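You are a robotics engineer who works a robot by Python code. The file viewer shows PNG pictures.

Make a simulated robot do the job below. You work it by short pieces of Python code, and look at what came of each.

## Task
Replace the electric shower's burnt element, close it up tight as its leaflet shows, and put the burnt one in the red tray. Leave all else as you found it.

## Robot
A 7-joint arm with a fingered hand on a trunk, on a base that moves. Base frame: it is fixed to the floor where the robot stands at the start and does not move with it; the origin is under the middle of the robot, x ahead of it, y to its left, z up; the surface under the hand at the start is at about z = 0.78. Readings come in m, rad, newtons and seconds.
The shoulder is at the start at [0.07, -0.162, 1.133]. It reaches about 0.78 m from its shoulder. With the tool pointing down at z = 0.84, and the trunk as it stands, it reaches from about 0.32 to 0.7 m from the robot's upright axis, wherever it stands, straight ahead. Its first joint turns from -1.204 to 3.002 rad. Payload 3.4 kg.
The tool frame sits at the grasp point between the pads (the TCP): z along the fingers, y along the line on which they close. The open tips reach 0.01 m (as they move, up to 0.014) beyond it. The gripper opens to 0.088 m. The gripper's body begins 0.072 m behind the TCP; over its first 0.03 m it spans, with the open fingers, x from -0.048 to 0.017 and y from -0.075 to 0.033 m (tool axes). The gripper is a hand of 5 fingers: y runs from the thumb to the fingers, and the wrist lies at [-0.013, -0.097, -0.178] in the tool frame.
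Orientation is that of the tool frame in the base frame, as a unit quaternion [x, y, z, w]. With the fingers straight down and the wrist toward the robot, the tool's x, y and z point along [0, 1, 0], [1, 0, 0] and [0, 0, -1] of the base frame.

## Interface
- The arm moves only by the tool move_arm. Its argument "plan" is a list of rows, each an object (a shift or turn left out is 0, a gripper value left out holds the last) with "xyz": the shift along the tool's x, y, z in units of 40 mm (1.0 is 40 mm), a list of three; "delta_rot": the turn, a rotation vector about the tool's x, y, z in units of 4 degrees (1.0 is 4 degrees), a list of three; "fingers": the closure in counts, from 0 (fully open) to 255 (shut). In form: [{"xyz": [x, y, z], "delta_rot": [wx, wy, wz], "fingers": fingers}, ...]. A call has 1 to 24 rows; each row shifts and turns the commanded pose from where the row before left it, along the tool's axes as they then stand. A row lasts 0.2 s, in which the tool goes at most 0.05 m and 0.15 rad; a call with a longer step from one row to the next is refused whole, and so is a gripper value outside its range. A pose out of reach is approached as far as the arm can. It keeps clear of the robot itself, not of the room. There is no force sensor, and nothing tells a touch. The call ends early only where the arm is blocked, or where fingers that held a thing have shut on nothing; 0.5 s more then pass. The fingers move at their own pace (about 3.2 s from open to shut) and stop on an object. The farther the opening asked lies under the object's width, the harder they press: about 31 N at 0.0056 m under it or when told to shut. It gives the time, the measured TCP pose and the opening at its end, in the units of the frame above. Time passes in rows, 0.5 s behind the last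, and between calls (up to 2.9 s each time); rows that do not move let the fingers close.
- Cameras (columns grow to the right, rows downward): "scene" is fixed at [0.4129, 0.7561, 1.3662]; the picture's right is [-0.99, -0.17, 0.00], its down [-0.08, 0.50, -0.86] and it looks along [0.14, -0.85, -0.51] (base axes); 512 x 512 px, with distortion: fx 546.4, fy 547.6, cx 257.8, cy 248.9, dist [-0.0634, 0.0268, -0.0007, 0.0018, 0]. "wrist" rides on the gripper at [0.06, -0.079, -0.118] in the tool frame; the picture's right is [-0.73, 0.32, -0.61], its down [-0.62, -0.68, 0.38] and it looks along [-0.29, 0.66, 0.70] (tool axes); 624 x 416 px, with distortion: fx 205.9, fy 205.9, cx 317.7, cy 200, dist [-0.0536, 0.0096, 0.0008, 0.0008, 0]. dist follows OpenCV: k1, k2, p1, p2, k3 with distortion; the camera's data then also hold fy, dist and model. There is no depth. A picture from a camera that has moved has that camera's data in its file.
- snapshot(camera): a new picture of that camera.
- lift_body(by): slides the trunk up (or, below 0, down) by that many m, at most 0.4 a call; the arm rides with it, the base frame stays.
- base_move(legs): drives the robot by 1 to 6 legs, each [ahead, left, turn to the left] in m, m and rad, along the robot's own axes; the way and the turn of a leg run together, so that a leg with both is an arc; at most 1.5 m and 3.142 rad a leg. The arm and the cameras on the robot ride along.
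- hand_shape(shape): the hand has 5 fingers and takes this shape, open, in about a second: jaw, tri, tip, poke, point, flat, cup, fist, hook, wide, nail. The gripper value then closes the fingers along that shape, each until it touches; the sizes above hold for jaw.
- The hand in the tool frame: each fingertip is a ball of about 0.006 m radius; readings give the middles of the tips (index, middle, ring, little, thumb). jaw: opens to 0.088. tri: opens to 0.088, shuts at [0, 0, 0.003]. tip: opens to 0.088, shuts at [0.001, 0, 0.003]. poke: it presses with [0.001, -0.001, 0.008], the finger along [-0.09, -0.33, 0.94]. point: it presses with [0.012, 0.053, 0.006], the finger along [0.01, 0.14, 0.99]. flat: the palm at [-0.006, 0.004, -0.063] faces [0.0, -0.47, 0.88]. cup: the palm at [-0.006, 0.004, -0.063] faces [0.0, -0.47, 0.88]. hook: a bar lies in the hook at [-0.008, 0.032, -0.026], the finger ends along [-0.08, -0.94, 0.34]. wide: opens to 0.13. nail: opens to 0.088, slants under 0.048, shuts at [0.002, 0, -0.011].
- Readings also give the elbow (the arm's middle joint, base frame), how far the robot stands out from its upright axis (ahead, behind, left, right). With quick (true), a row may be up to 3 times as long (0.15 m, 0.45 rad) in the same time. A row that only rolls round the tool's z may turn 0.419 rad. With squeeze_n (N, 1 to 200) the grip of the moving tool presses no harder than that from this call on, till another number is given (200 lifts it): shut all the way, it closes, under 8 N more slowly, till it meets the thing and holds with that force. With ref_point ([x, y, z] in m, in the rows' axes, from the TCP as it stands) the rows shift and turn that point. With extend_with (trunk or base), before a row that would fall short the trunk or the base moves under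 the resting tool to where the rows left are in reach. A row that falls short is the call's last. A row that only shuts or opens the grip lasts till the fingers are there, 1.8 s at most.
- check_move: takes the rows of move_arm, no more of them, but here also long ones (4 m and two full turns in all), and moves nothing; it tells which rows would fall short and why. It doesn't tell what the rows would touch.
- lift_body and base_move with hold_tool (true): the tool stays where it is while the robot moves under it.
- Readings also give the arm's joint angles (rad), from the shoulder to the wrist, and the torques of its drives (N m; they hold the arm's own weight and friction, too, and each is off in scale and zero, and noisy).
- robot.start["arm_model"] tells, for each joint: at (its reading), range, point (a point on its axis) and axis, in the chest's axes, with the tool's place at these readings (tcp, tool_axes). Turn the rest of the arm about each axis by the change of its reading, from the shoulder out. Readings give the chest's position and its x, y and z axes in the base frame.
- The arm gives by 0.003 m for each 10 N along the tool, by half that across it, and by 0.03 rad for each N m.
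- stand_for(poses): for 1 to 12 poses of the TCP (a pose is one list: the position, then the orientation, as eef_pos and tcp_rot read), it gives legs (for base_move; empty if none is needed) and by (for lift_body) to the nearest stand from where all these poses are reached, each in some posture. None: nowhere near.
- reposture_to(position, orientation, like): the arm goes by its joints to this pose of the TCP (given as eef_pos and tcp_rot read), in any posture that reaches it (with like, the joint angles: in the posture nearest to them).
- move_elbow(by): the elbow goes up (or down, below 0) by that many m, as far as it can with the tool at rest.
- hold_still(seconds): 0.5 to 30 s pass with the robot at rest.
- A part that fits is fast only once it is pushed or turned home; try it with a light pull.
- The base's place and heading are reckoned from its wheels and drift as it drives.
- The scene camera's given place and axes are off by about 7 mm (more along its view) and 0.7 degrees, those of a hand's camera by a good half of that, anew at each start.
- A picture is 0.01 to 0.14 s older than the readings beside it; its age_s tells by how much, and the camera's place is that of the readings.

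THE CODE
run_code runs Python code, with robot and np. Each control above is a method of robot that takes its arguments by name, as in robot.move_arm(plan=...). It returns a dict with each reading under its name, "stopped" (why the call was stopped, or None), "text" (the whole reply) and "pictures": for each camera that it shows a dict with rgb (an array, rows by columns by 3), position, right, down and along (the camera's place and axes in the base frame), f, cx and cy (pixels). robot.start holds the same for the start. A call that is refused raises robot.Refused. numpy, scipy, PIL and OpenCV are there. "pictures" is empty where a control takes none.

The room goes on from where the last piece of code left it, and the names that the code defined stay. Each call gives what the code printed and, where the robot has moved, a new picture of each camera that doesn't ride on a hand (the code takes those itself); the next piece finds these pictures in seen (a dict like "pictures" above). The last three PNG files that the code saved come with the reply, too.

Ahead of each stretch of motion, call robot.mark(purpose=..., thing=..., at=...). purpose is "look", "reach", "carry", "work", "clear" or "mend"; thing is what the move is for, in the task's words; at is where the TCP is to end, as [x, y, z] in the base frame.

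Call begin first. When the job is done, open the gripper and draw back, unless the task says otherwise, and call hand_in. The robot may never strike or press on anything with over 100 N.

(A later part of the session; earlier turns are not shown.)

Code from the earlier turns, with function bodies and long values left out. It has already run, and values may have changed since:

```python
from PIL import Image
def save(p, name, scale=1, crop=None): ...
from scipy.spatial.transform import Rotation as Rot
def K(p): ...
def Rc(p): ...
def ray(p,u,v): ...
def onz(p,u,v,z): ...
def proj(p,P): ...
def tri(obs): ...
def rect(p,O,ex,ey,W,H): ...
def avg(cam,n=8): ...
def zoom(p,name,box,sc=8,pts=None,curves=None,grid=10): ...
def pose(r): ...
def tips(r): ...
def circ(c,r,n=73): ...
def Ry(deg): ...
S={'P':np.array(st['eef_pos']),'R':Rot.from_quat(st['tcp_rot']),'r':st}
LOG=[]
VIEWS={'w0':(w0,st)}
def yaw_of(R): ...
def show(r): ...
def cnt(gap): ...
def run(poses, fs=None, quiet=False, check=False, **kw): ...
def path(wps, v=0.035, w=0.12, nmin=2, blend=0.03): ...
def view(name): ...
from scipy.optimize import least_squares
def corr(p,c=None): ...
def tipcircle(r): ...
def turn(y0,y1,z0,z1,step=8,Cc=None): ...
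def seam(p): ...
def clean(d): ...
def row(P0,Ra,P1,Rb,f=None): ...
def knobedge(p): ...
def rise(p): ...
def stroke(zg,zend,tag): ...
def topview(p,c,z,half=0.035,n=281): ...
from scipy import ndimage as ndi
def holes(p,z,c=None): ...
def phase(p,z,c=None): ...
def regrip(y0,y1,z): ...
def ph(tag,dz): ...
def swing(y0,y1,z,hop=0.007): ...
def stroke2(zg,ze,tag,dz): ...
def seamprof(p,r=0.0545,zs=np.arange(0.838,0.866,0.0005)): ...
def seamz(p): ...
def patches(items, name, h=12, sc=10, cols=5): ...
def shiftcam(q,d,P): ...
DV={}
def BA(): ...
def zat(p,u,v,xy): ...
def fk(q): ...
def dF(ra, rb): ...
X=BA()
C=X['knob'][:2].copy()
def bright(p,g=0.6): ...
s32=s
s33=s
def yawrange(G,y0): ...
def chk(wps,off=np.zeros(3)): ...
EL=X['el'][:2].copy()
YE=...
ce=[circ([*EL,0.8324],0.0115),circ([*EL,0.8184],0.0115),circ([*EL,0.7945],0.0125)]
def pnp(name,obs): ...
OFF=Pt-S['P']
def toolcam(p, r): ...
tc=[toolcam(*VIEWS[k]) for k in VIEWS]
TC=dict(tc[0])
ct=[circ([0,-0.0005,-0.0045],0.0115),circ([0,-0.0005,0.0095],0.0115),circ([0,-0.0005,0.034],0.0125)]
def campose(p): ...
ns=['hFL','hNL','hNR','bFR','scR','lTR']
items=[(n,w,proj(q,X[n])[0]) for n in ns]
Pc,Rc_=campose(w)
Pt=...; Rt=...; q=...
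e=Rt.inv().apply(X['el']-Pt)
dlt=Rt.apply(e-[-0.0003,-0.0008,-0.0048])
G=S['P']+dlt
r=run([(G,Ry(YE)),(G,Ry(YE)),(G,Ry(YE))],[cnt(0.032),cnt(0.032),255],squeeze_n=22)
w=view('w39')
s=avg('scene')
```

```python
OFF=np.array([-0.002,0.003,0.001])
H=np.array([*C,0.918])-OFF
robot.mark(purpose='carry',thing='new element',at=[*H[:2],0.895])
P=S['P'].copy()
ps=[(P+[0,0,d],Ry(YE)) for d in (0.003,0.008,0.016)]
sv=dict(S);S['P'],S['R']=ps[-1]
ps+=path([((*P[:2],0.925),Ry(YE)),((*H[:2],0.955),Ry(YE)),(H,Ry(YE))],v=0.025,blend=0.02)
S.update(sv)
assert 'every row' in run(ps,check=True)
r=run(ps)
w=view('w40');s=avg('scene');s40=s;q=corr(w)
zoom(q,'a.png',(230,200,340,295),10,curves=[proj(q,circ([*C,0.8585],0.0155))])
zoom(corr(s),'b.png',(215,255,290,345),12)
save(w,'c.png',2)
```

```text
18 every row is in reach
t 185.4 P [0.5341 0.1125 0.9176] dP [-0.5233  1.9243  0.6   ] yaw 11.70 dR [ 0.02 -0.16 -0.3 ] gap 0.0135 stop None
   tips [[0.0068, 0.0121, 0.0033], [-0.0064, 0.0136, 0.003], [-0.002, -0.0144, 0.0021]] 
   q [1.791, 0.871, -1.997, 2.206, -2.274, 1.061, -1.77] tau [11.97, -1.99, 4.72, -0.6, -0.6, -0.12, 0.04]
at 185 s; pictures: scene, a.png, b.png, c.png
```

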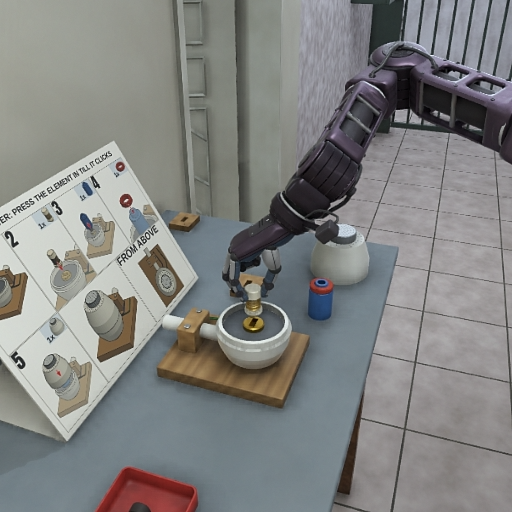

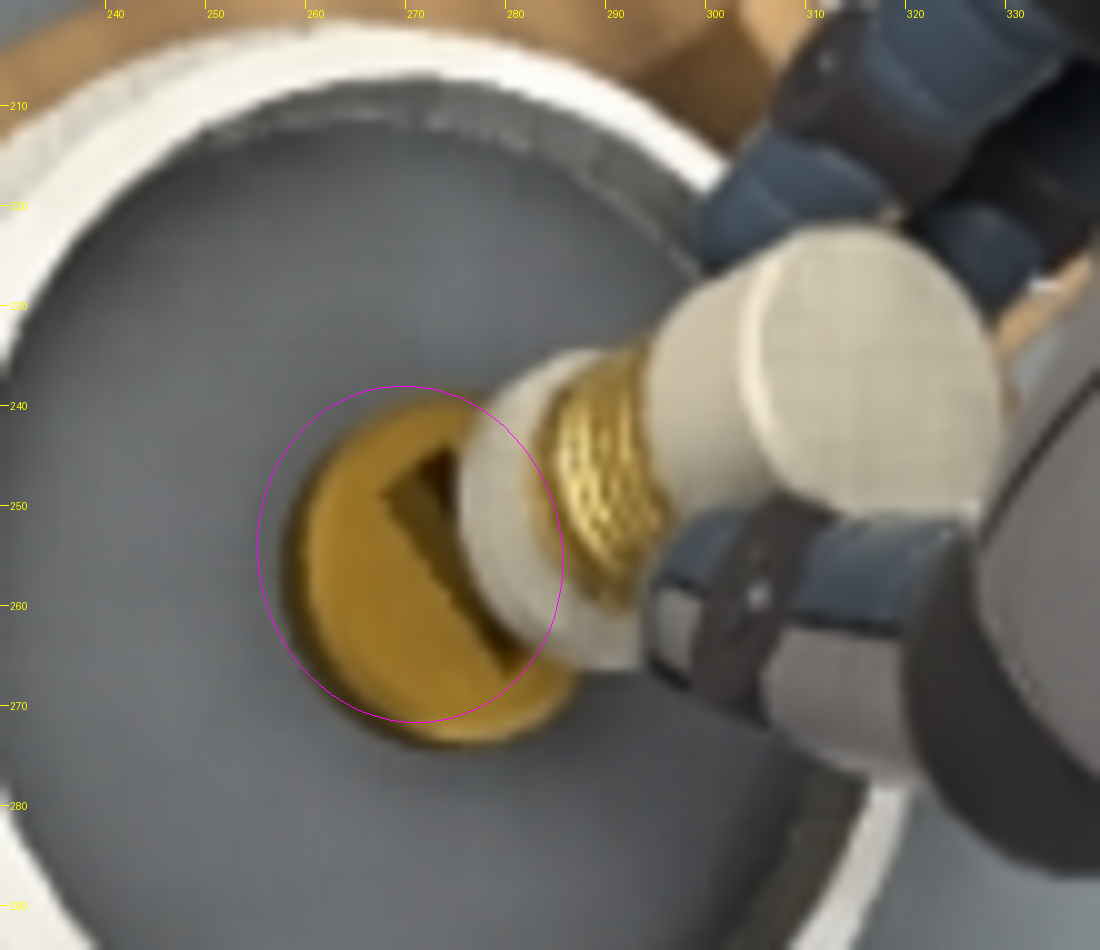

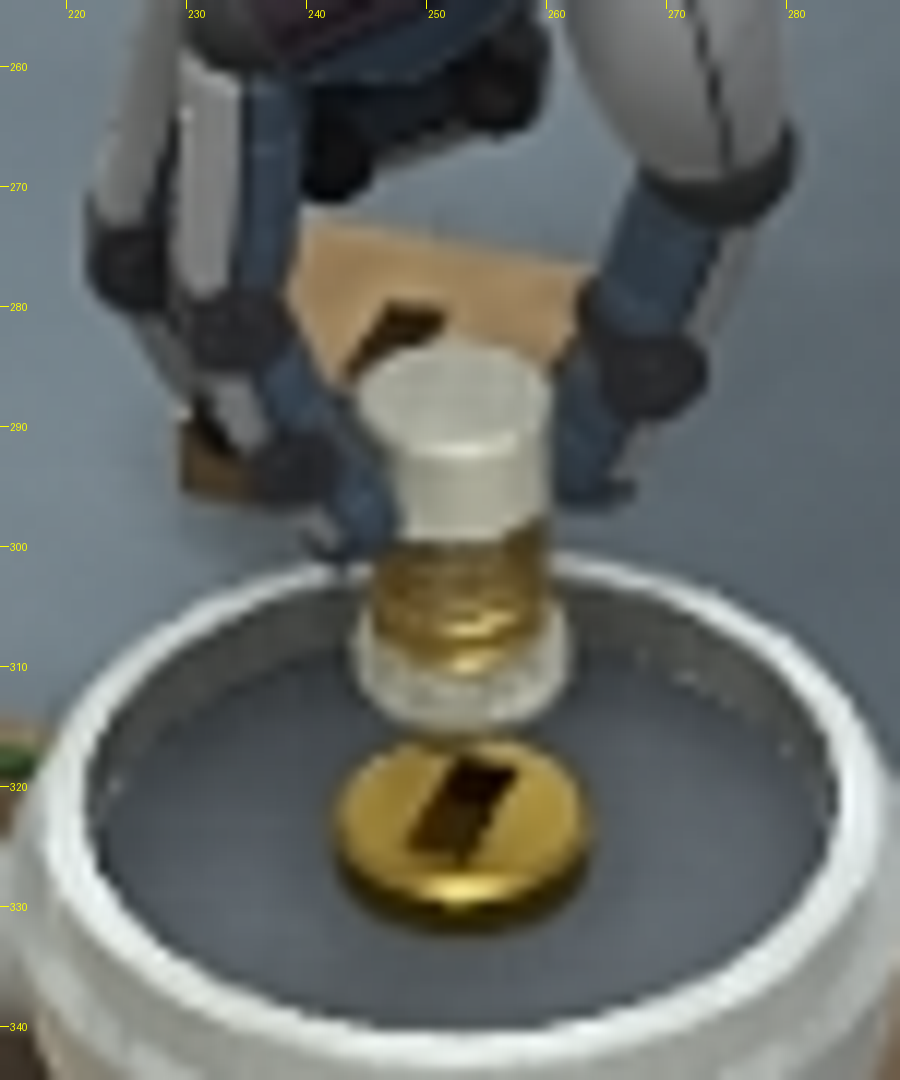

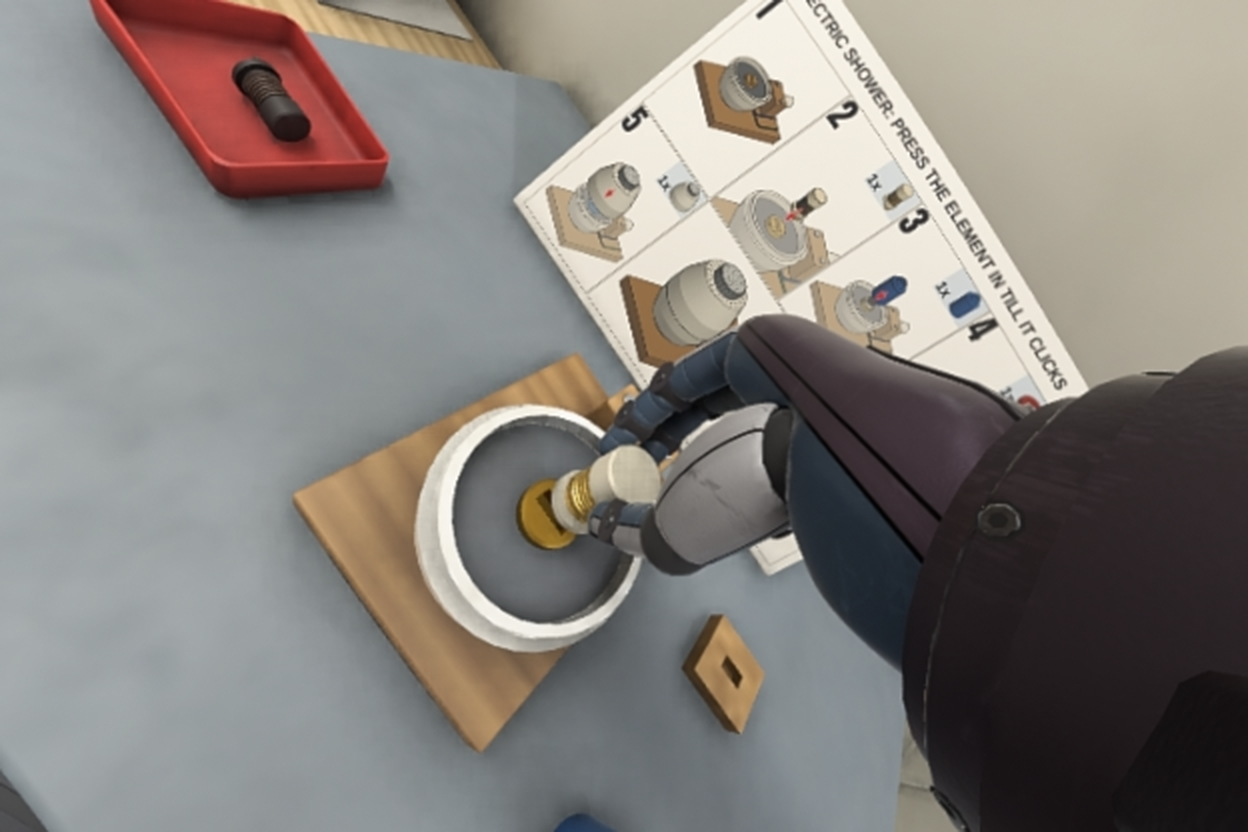

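```python
ZSOCK=0.8588
SL={k:np.array([C[0]+a/1000,C[1]+b/1000,ZSOCK]) for k,(a,b) in {'FL':(6.1,9.7),'FR':(2.7,-11.2),'NR':(-6.05,-9.8),'NL':(-2.8,11.3)}.items()}
def edgepts(q,Pts,cen,sign,span=4):
    # strongest edge along the outward normal at each projected point
    g=ndi.gaussian_filter(q['rgb'].astype(float).mean(2),0.5);U=proj(q,Pts);N=proj(q,Pts+(Pts-cen)*0.01)-U
    Tn=np.gradient(U,axis=0);Nn=np.stack([Tn[:,1],-Tn[:,0]],1);Nn/=np.linalg.norm(Nn,axis=1)[:,None];Nn*=np.sign((Nn*N).sum(1))[:,None]
    t=np.arange(-span,span+.01,0.1);out=[]
    for P_,u,n in zip(Pts,U,Nn):
        pr=ndi.map_coordinates(g,(u+t[:,None]*n)[:,::-1].T,order=3,prefilter=False);d=sign*np.gradient(pr);k=np.argmax(d)
        if d[k]>1.5 and 0<k<len(t)-1: out.append((P_,u+t[k]*n,n))
    return out
def rimfit(name,pts=[],d0=None,a0=0,a1=360):
    p,r=VIEWS[name];q=corr(p);P,R=campose(p);d=np.zeros(6) if d0 is None else np.r_[d0,0,0,0]
    cen=np.array([*C,0.8645]);a=np.radians(np.arange(a0,a1,4.));Pts=cen+0.0465*np.stack([np.cos(a),np.sin(a),0*a],1)
    for it in range(3):
        E=edgepts(shiftcam(q,d,P),Pts,cen,1,span=4 if it==0 else 2);EP,EU,EN=[np.array([e[i] for e in E]) for i in range(3)]
        def f(d):
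            c=shiftcam(q,d,P);e=[((proj(c,EP)-EU)*EN).sum(1)/0.5,d[:3]/[.004,.004,.002],d[3:]/[.002,.002,.004]]
            for X_,u,sg in pts: e.append((proj(c,X_)[0]-u)/sg)
            return np.concatenate(e)
        so=least_squares(f,d,loss='cauchy',x_scale=0.001);d=so.x
    Pt=P+d[:3];Rt=Rot.from_rotvec(d[3:])*R;cmd=[l[0] for l in LOG if l[2] is r][0]
    print(name,'n',len(E),'d',(d[:3]*1000).round(1),np.degrees(d[3:]).round(2),'true-cmd',((Pt-cmd)*1000).round(1),'true',Pt,'med %.2f'%np.median(np.abs(so.fun[:len(E)])))
    return shiftcam(q,d,P),Pt,Rt
for k in ['w24','w25','w26','w30','w31','w32','w33']: rimfit(k,a0=40,a1=250)
q,Pt,Rt=rimfit('w40',[(SL['FL'],(274.2,243.7),0.4),(SL['NL'],(267.3,248.7),0.4),(SL['NR'],(280.2,267.5),0.4)],d0=[-0.001,0.003,0],a0=30,a1=270)
def elparts(x):
    Rr=Rot.from_rotvec([x[3],x[4],0]);g=lambda L:x[:3]+Rr.apply(np.concatenate([circ([0,0,z],r_) for z,r_ in L]))
    return g([(0,0.012+x[5]),(0.001,0.013+x[5]),(0.003,0.013+x[5]),(0.004,0.012+x[5])]),g([(0.029,0.0116+x[6]),(0.042,0.0116+x[6]),(0.043,0.0108+x[6])])
def ext(c,P_,k):
    U=proj(c,P_);return {'l':U[:,0].min(),'r':U[:,0].max(),'t':U[:,1].min(),'b':U[:,1].max()}[k]
def elfit(meas,z0):
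    f=lambda x:np.r_[[(ext(c,elparts(x)[i],k)-v)/0.25 for c,i,k,v in meas],x[3:5]/0.05,x[5:7]/0.0005]
    so=least_squares(f,np.r_[C,z0,0,0,0,0],x_scale=[.001]*3+[.02]*2+[.001]*2);x=so.x
    print('foot-C mm',((x[:3]-[*C,ZSOCK])*1000).round(2),'tilt',np.degrees(x[3:5]).round(1),'dr',x[5:],'res',so.fun.round(1));return x
sc=corr(s40)
x=elfit([(q,0,'l',275.3),(q,0,'t',234.4),(q,0,'b',266.6),(q,1,'t',222),(q,1,'r',329.7),(q,1,'l',293.8),(sc,1,'l',244.2),(sc,1,'r',260.5),(sc,1,'t',283.2),(sc,0,'l',244),(sc,0,'r',262.2),(sc,0,'b',315.4)],0.88)
q31=rimfit('w31',a0=40,a1=250)[0]
xb=elfit([(q31,0,'l',275.4),(q31,0,'t',235.6),(q31,0,'b',266.8),(q31,1,'t',224.5),(q31,1,'r',329.0),(q31,1,'l',294.1),(sc,1,'l',244.7),(sc,1,'r',260.5),(sc,1,'t',295.5),(sc,0,'l',244.4),(sc,0,'r',261.6),(sc,0,'b',326.7)],0.86)
zoom(q,'a.png',(230,200,340,295),10,curves=[proj(q,c) for c in elparts(x)]+[proj(q,circ([*C,0.8645],0.0465))],pts=proj(q,list(SL.values())))
Image.fromarray(topview(q,EL,0.7935,half=0.045,n=901)).save('b.png')
```

```text
w24 n 53 d [-1.1  0.7 -0.8] [-0. -0.  0.] true-cmd [1.2 1.5 0.2] true [0.5338 0.115  0.9502] med 0.19
w25 n 53 d [-0.6  0.8 -1. ] [ 0. -0.  0.] true-cmd [ 2.3  0.8 -0.5] true [0.5349 0.1144 0.8985] med 0.19
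w26 n 53 d [-0.1 -0.8 -2.3] [-0.    0.01 -0.  ] true-cmd [ 1.6  1.1 -1.1] true [0.5342 0.1147 0.9059] med 0.19
w30 n 53 d [-0.2  0.1 -1.3] [-0.  0. -0.] true-cmd [-0.4  0.1 -1.2] true [0.5322 0.1137 0.9288] med 0.18
w31 n 53 d [ 0.1  0.7 -1.9] [-0.    0.01 -0.  ] true-cmd [ 0.3  1.  -0.8] true [0.533  0.1146 0.8957] med 0.19
w32 n 53 d [ 1.5  0.2 -2.3] [0.01 0.   0.  ] true-cmd [ 0.4  0.1 -1.9] true [0.533  0.1137 0.9066] med 0.21
w33 n 53 d [-0.3  0.8 -1.2] [ 0. -0.  0.] true-cmd [ 0.5  0.2 -0.8] true [0.5331 0.1138 0.9542] med 0.20
w40 n 60 d [-1.2  3.8 -1.7] [0.   0.01 0.01] true-cmd [-2.2  3.9 -1.3] true [0.5324 0.1145 0.9157] med 0.19
foot-C mm [ 0.11 -0.42 23.65] tilt [-2.7 -0.8] dr [ 0.0002 -0.0003] res [-0.4  1.5 -0.1 -1.8  1.   1.4  2.9  0.9 -0.2 -0.5 -1.2  3.8 -0.9 -0.3
  0.4 -0.7]
w31 n 53 d [ 0.1  0.7 -1.9] [-0.    0.01 -0.  ] true-cmd [ 0.3  1.  -0.8] true [0.533  0.1146 0.8957] med 0.19
foot-C mm [ 0.79 -0.73  2.26] tilt [-1.2 -1.5] dr [-0.0002 -0.0006] res [-0.9  1.6 -0.2 -1.   0.7  0.6  2.6  0.3 -2.  -1.4 -1.6  3.  -0.4 -0.5
 -0.5 -1.2]
at 185 s; pictures: a.png, b.png
```

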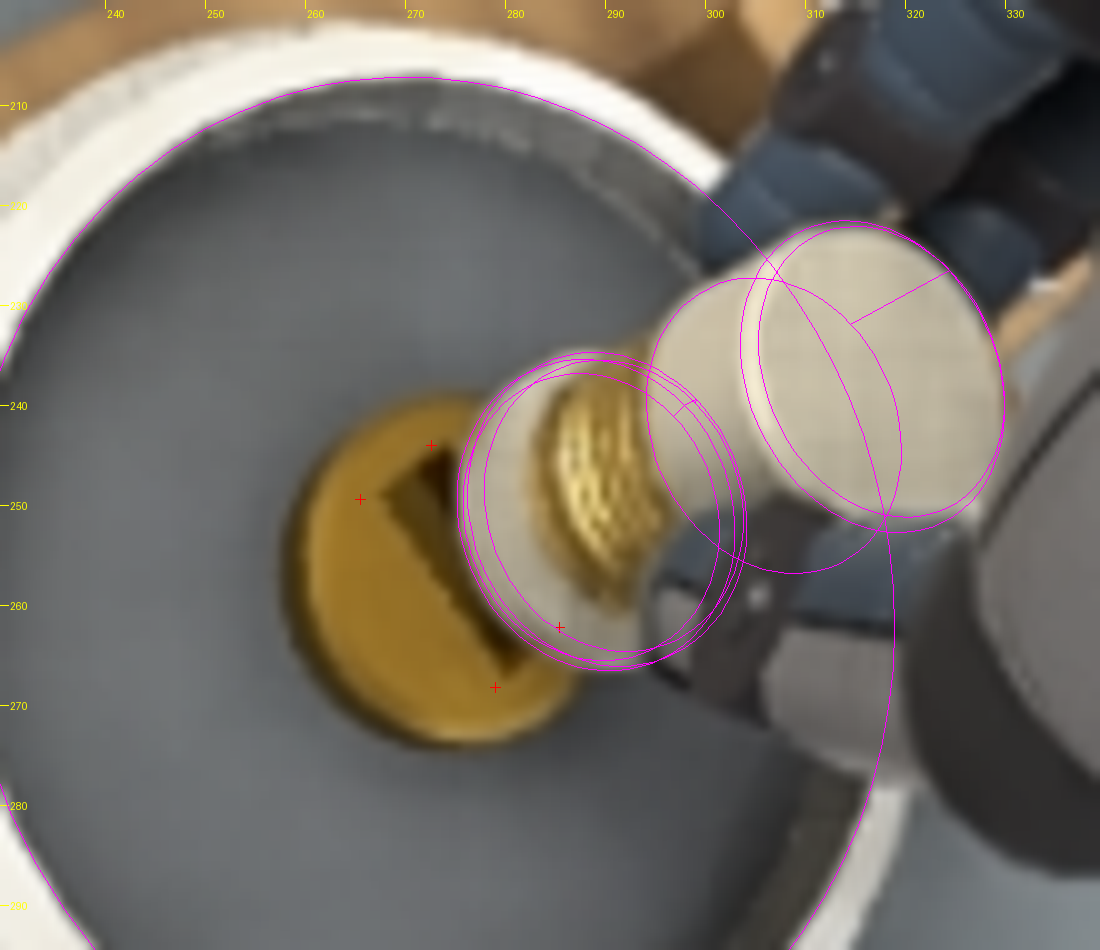

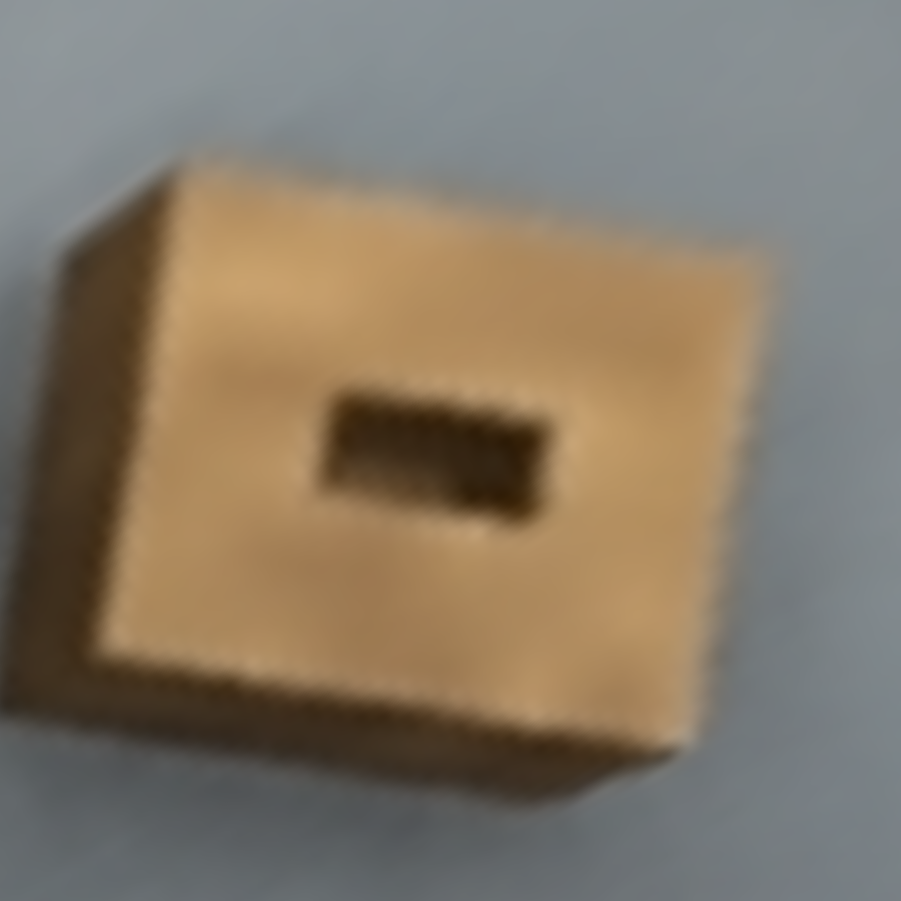

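```python
I=S['P'][:2]+[0.0004,-0.0001]
robot.mark(purpose='carry',thing='new element',at=[*I,0.898])
ra=S['r']
r=run([(np.array([*I,z]),Ry(YE)) for z in (0.913,0.908,0.904,0.902,0.900,0.898)]);print(dF(ra,r))
w=view('w41');s=avg('scene');s41=s
q,Pt,Rt=rimfit('w41',d0=[-0.001,0.003,-0.001],a0=30,a1=260)
zoom(q,'a.png',(230,200,340,295),10)
zoom(s,'b.png',(215,255,290,345),12)
```

```text
t 186.9 P [0.5334 0.1123 0.9001] dP [-1.6233  1.8243  2.1   ] yaw 11.86 dR [ 0.12 -0.39 -0.14] gap 0.0134 stop None
   tips [[0.0068, 0.0121, 0.0033], [-0.0064, 0.0136, 0.003], [-0.0009, -0.0152, 0.0019]] 
   q [1.742, 0.866, -2.005, 2.192, -2.337, 1.047, -1.749] tau [8.38, -1.55, 2.7, 0.01, 0.06, 0.27, -0.05]
[-2.1 -1.2 -5.2]
w41 n 58 d [-1.1  2.7 -1.2] [-0.  0. -0.] true-cmd [-1.7  4.5  1.9] true [0.5333 0.1149 0.8999] med 0.19
at 187 s; pictures: scene, a.png, b.png
```

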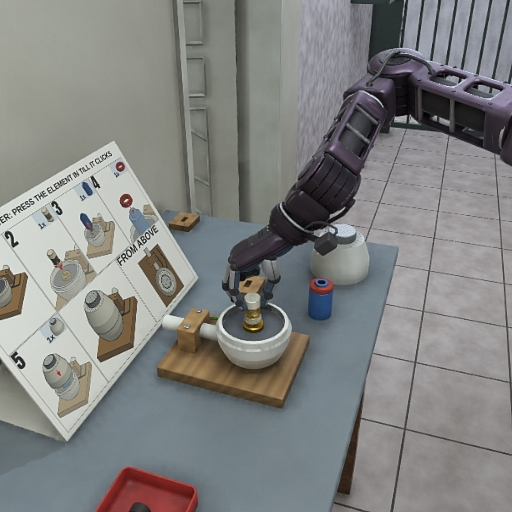

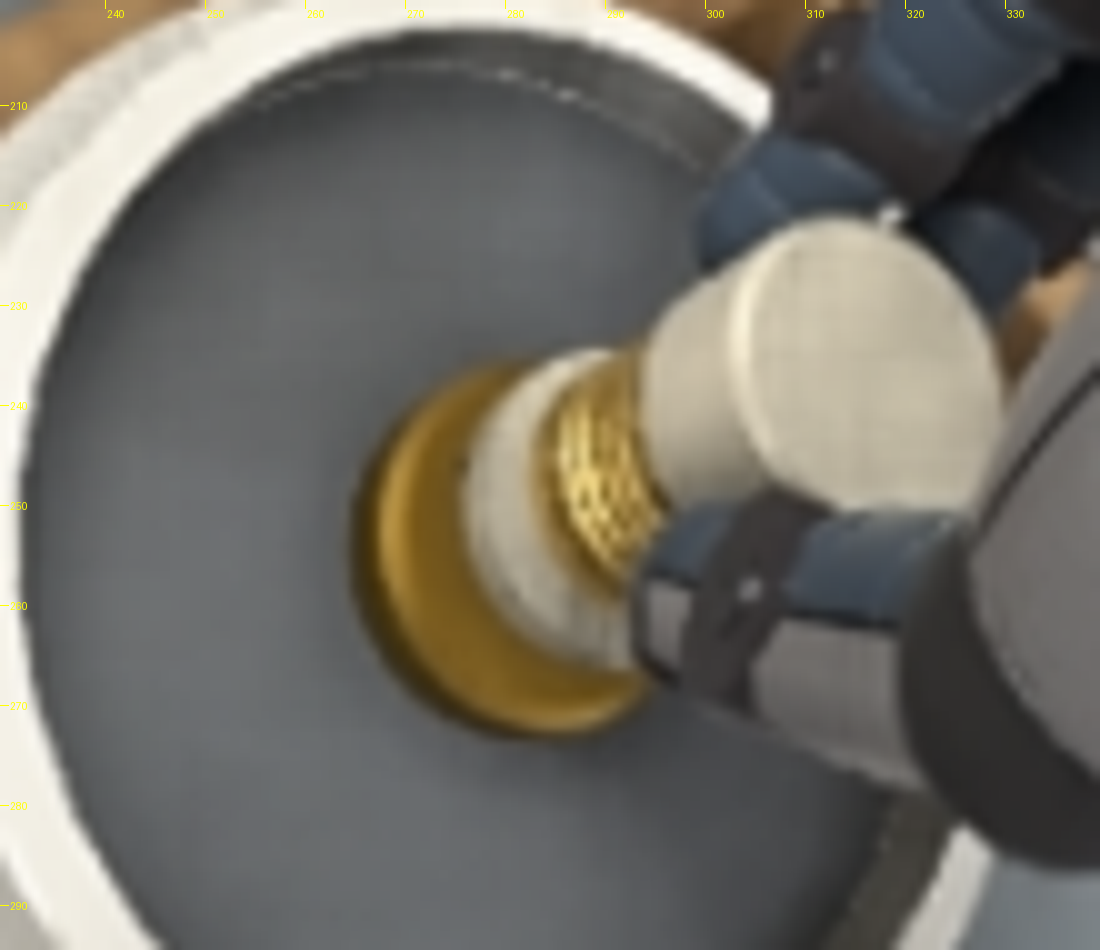

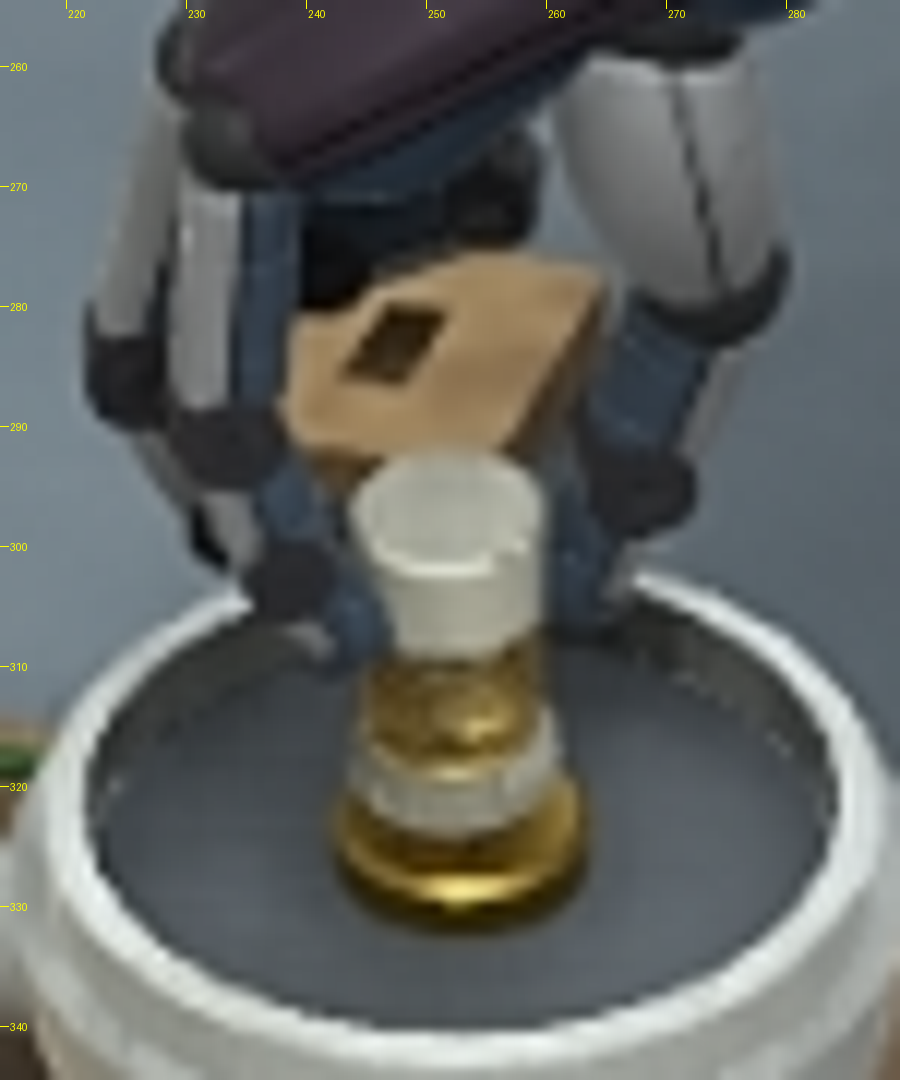

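```python
q36=corr(VIEWS['w36'][0])
c0=onz(q36,303,253,0.797);print(c0)
Image.fromarray(topview(bright(q36,0.5),c0[:2],0.797,half=0.025,n=1001)).save('a.png')
zoom(bright(s41,0.7),'b.png',(238,305,268,335),28,grid=5)
sc=corr(s41)
x=elfit([(q,0,'l',275.9),(q,0,'t',234.4),(q,0,'b',266.6),(q,1,'t',221.0),(q,1,'r',329.9),(q,1,'l',293.5),(sc,1,'l',243.8),(sc,1,'r',260.0),(sc,1,'t',291.5),(sc,0,'l',243.5),(sc,0,'r',261.5),(sc,0,'b',324.4)],0.865)
print('vs seated',((x-xb)[:3]*1000).round(2),np.degrees((x-xb)[3:5]))
im=Image.new('RGB',(1500,600))
for i,(p,b) in enumerate([(s32,(240,305,265,335)),(s33,(240,275,265,305)),(s40,(240,300,265,330))]):
    im.paste(Image.fromarray(bright(p,0.55)['rgb']).crop(b).resize((500,600),Image.BICUBIC),(500*i,0))
im.save('c.png')
```

```text
[0.6193 0.4297 0.797 ]
foot-C mm [ 1.21 -0.16  8.63] tilt [-3.9 -1.5] dr [ 0.0002 -0.0002] res [-1.   1.4 -0.  -1.5  1.3  1.3  2.4  1.1  1.9 -0.8 -1.4  1.3 -1.3 -0.5
  0.4 -0.3]
vs seated [0.42 0.57 6.36] [-2.6153  0.0501]
at 187 s; pictures: a.png, b.png, c.png
```

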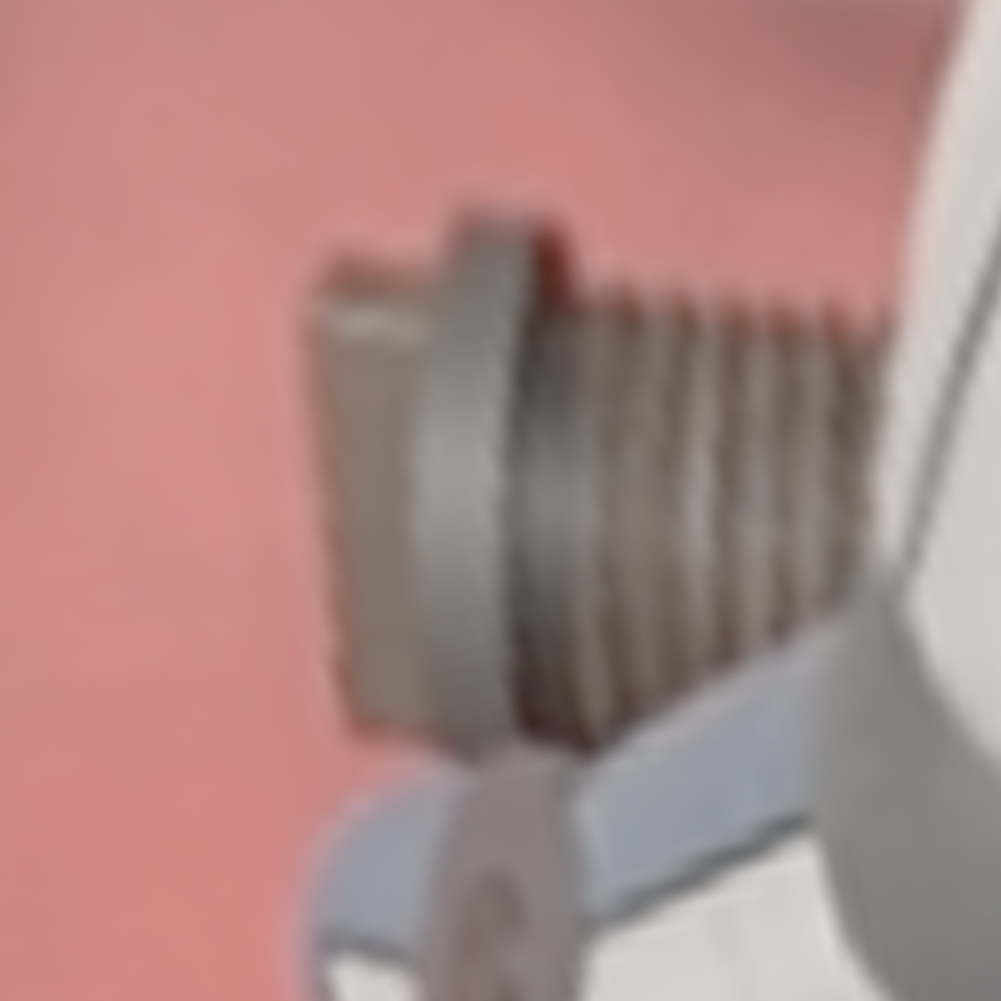

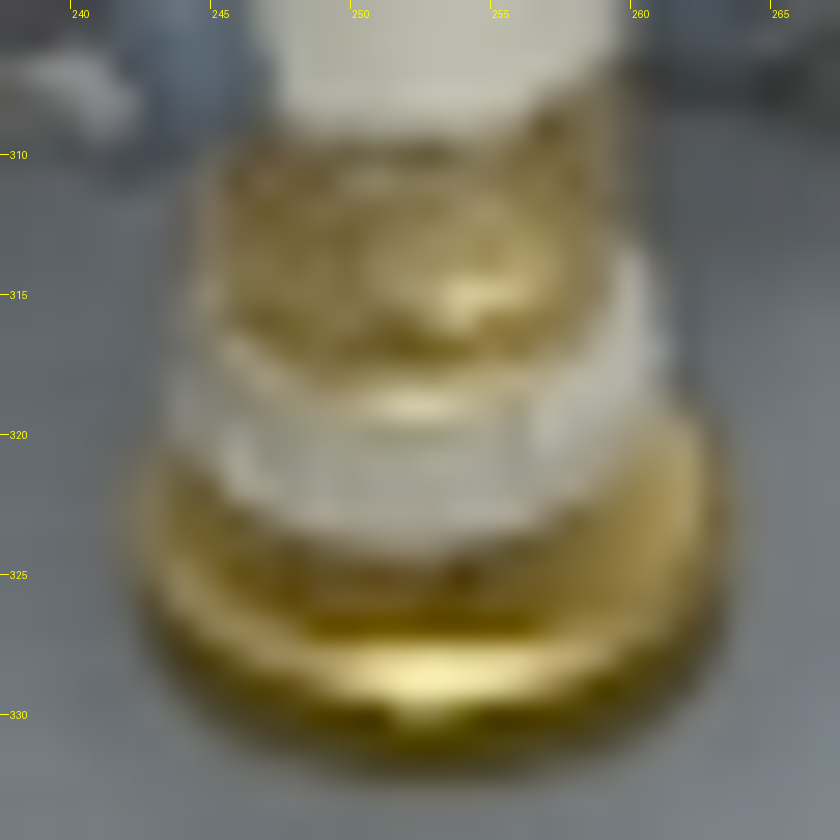

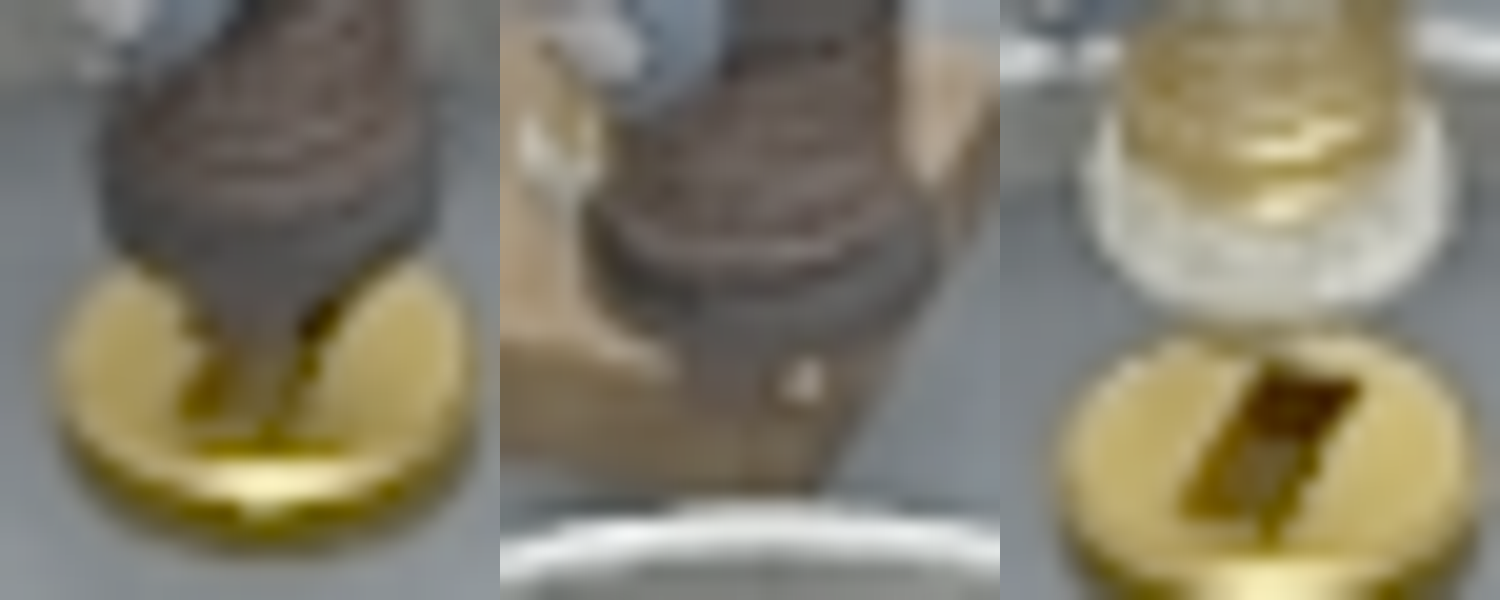

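```python
I=I+[-0.0009,-0.0005]
robot.mark(purpose='carry',thing='new element',at=[*I,0.895])
r=run([(np.array([*(I+[0.0006,0.0003]),0.9015]),Ry(YE)),(np.array([*I,0.902]),Ry(YE))]);print(dF(ra,r))
w=view('w42');s=avg('scene');s42=s
q,Pt,Rt=rimfit('w42',d0=[-0.001,0.003,-0.001],a0=30,a1=260)
zoom(q,'a.png',(230,200,340,295),10)
zoom(s,'b.png',(215,255,290,345),12)
zoom(bright(s,0.7),'c.png',(238,305,268,335),28,grid=5)
```

```text
t 187.6 P [0.5336 0.11   0.9005] dP [-0.5233  0.0243 -1.5   ] yaw 11.77 dR [ 0.27 -0.22 -0.23] gap 0.0134 stop None
   tips [[0.0068, 0.0134, 0.004], [-0.0064, 0.0136, 0.003], [0.0001, -0.0144, 0.0019]] 
   q [1.745, 0.869, -2.005, 2.196, -2.33, 1.049, -1.751] tau [12.54, -1.44, 4.66, 0.08, -0.43, 0.0, -0.06]
[-2.8 -1.4  2.6]
w42 n 58 d [-0.6  3.9 -1.9] [ 0. -0. -0.] true-cmd [-1.6  3.7 -2. ] true [0.5325 0.1137 0.9   ] med 0.18
at 188 s; pictures: scene, a.png, b.png, c.png
```

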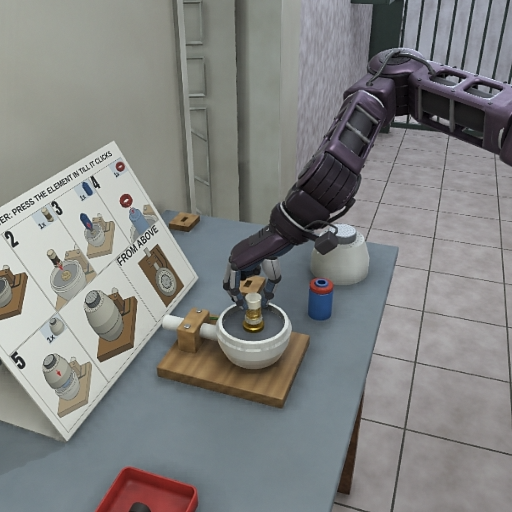

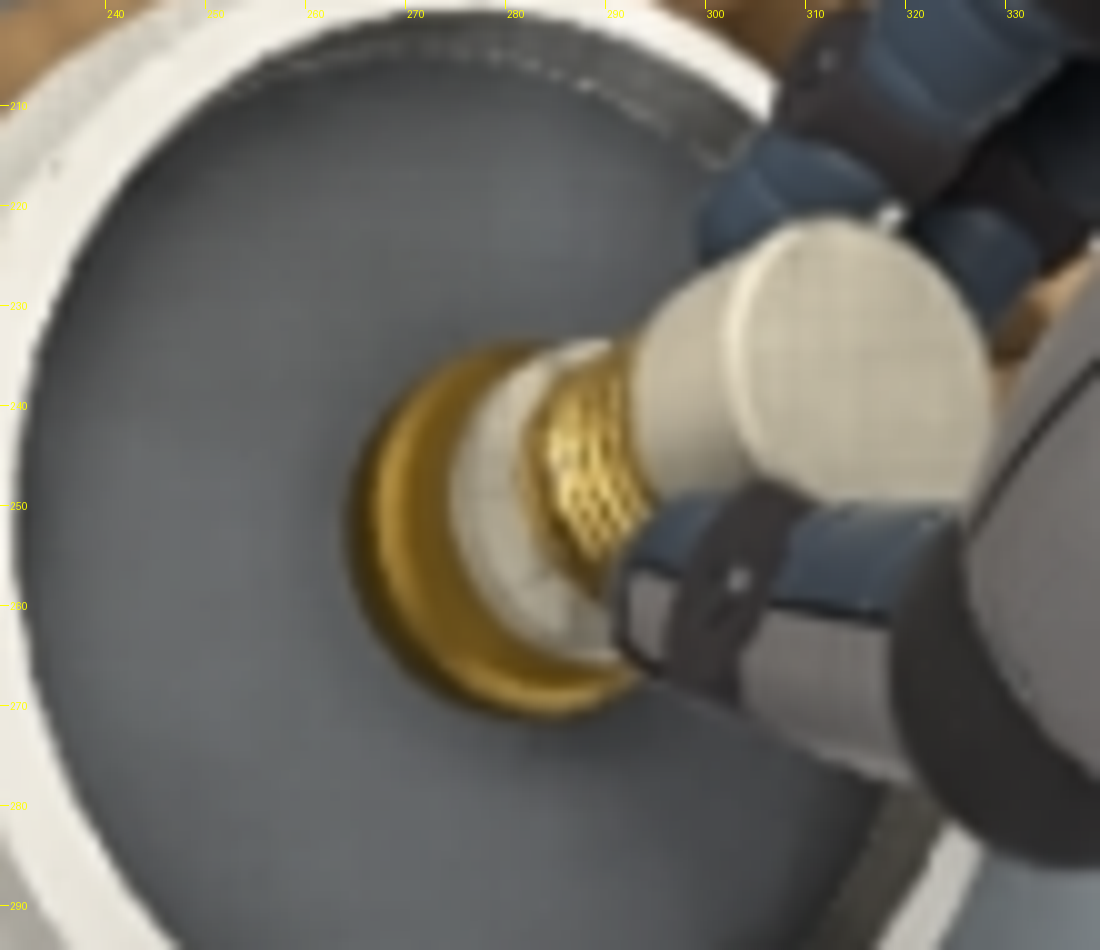

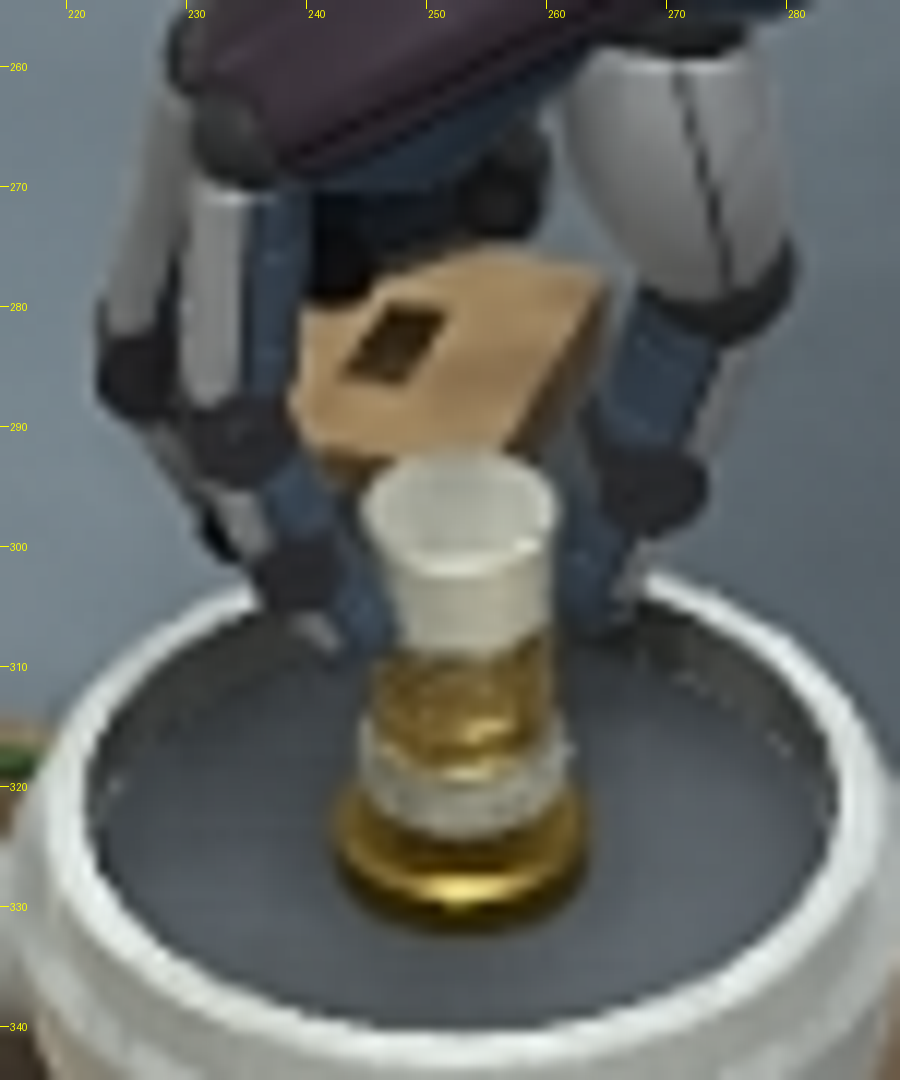

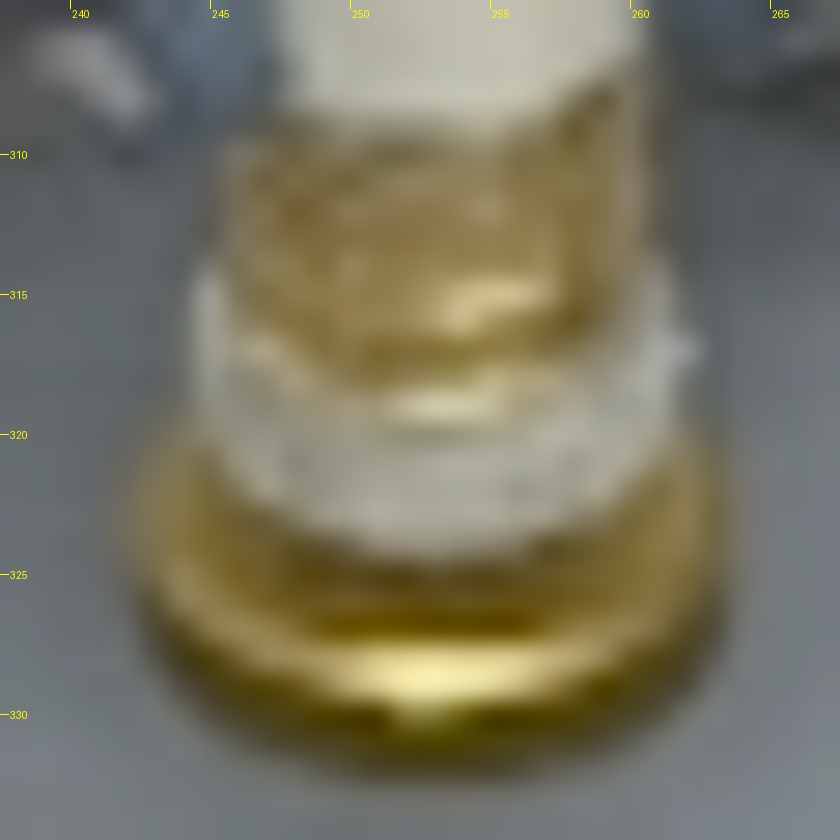

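```python
sc=corr(s42)
x=elfit([(q,0,'l',274.2),(q,0,'t',233.3),(q,0,'b',265.6),(q,1,'t',221.1),(q,1,'r',328.9),(q,1,'l',292.8),(sc,1,'l',244.6),(sc,1,'r',261.0),(sc,1,'t',291.8),(sc,0,'l',244.3),(sc,0,'r',262.0),(sc,0,'b',324.4)],0.865)
print('vs seated',((x-xb)[:3]*1000).round(2),np.degrees((x-xb)[3:5]))
rb=S['r']
r=run([(np.array([*I,z]),Ry(YE)) for z in (0.9005,0.899,0.898)]);print(dF(rb,r))
w=view('w43');s=avg('scene');s43=s
q,Pt,Rt=rimfit('w43',d0=[-0.001,0.003,-0.001],a0=30,a1=260)
zoom(q,'a.png',(230,200,340,295),10)
zoom(s,'b.png',(215,255,290,345),12)
zoom(bright(s,0.7),'c.png',(238,305,268,335),28,grid=5)
```

```text
foot-C mm [0.11 0.14 8.24] tilt [-2.  -1.5] dr [ 0.0002 -0.0002] res [-0.3  1.2 -0.4 -1.1  1.3  0.6  2.8  0.6  0.8 -1.1 -0.6  2.1 -0.7 -0.5
  0.4 -0.4]
vs seated [-0.67  0.87  5.98] [-0.7159  0.0141]
t 188.4 P [0.5341 0.1106 0.8978] dP [-0.0233  0.6243 -0.2   ] yaw 11.77 dR [ 0.27 -0.22 -0.23] gap 0.0134 stop None
   tips [[0.0068, 0.0134, 0.004], [-0.0064, 0.0136, 0.003], [0.0013, -0.0153, 0.0019]] 
   q [1.737, 0.867, -2.005, 2.192, -2.34, 1.047, -1.747] tau [11.56, -1.14, 4.35, 0.04, -0.54, -0.07, 0.03]
[ 1.3  0.7 -2.1]
w43 n 58 d [-0.9  3.5 -0.3] [ 0.01 -0.01  0.  ] true-cmd [-1.4  3.8 -1.3] true [0.5328 0.1138 0.8967] med 0.19
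at 188 s; pictures: scene, a.png, b.png, c.png
```

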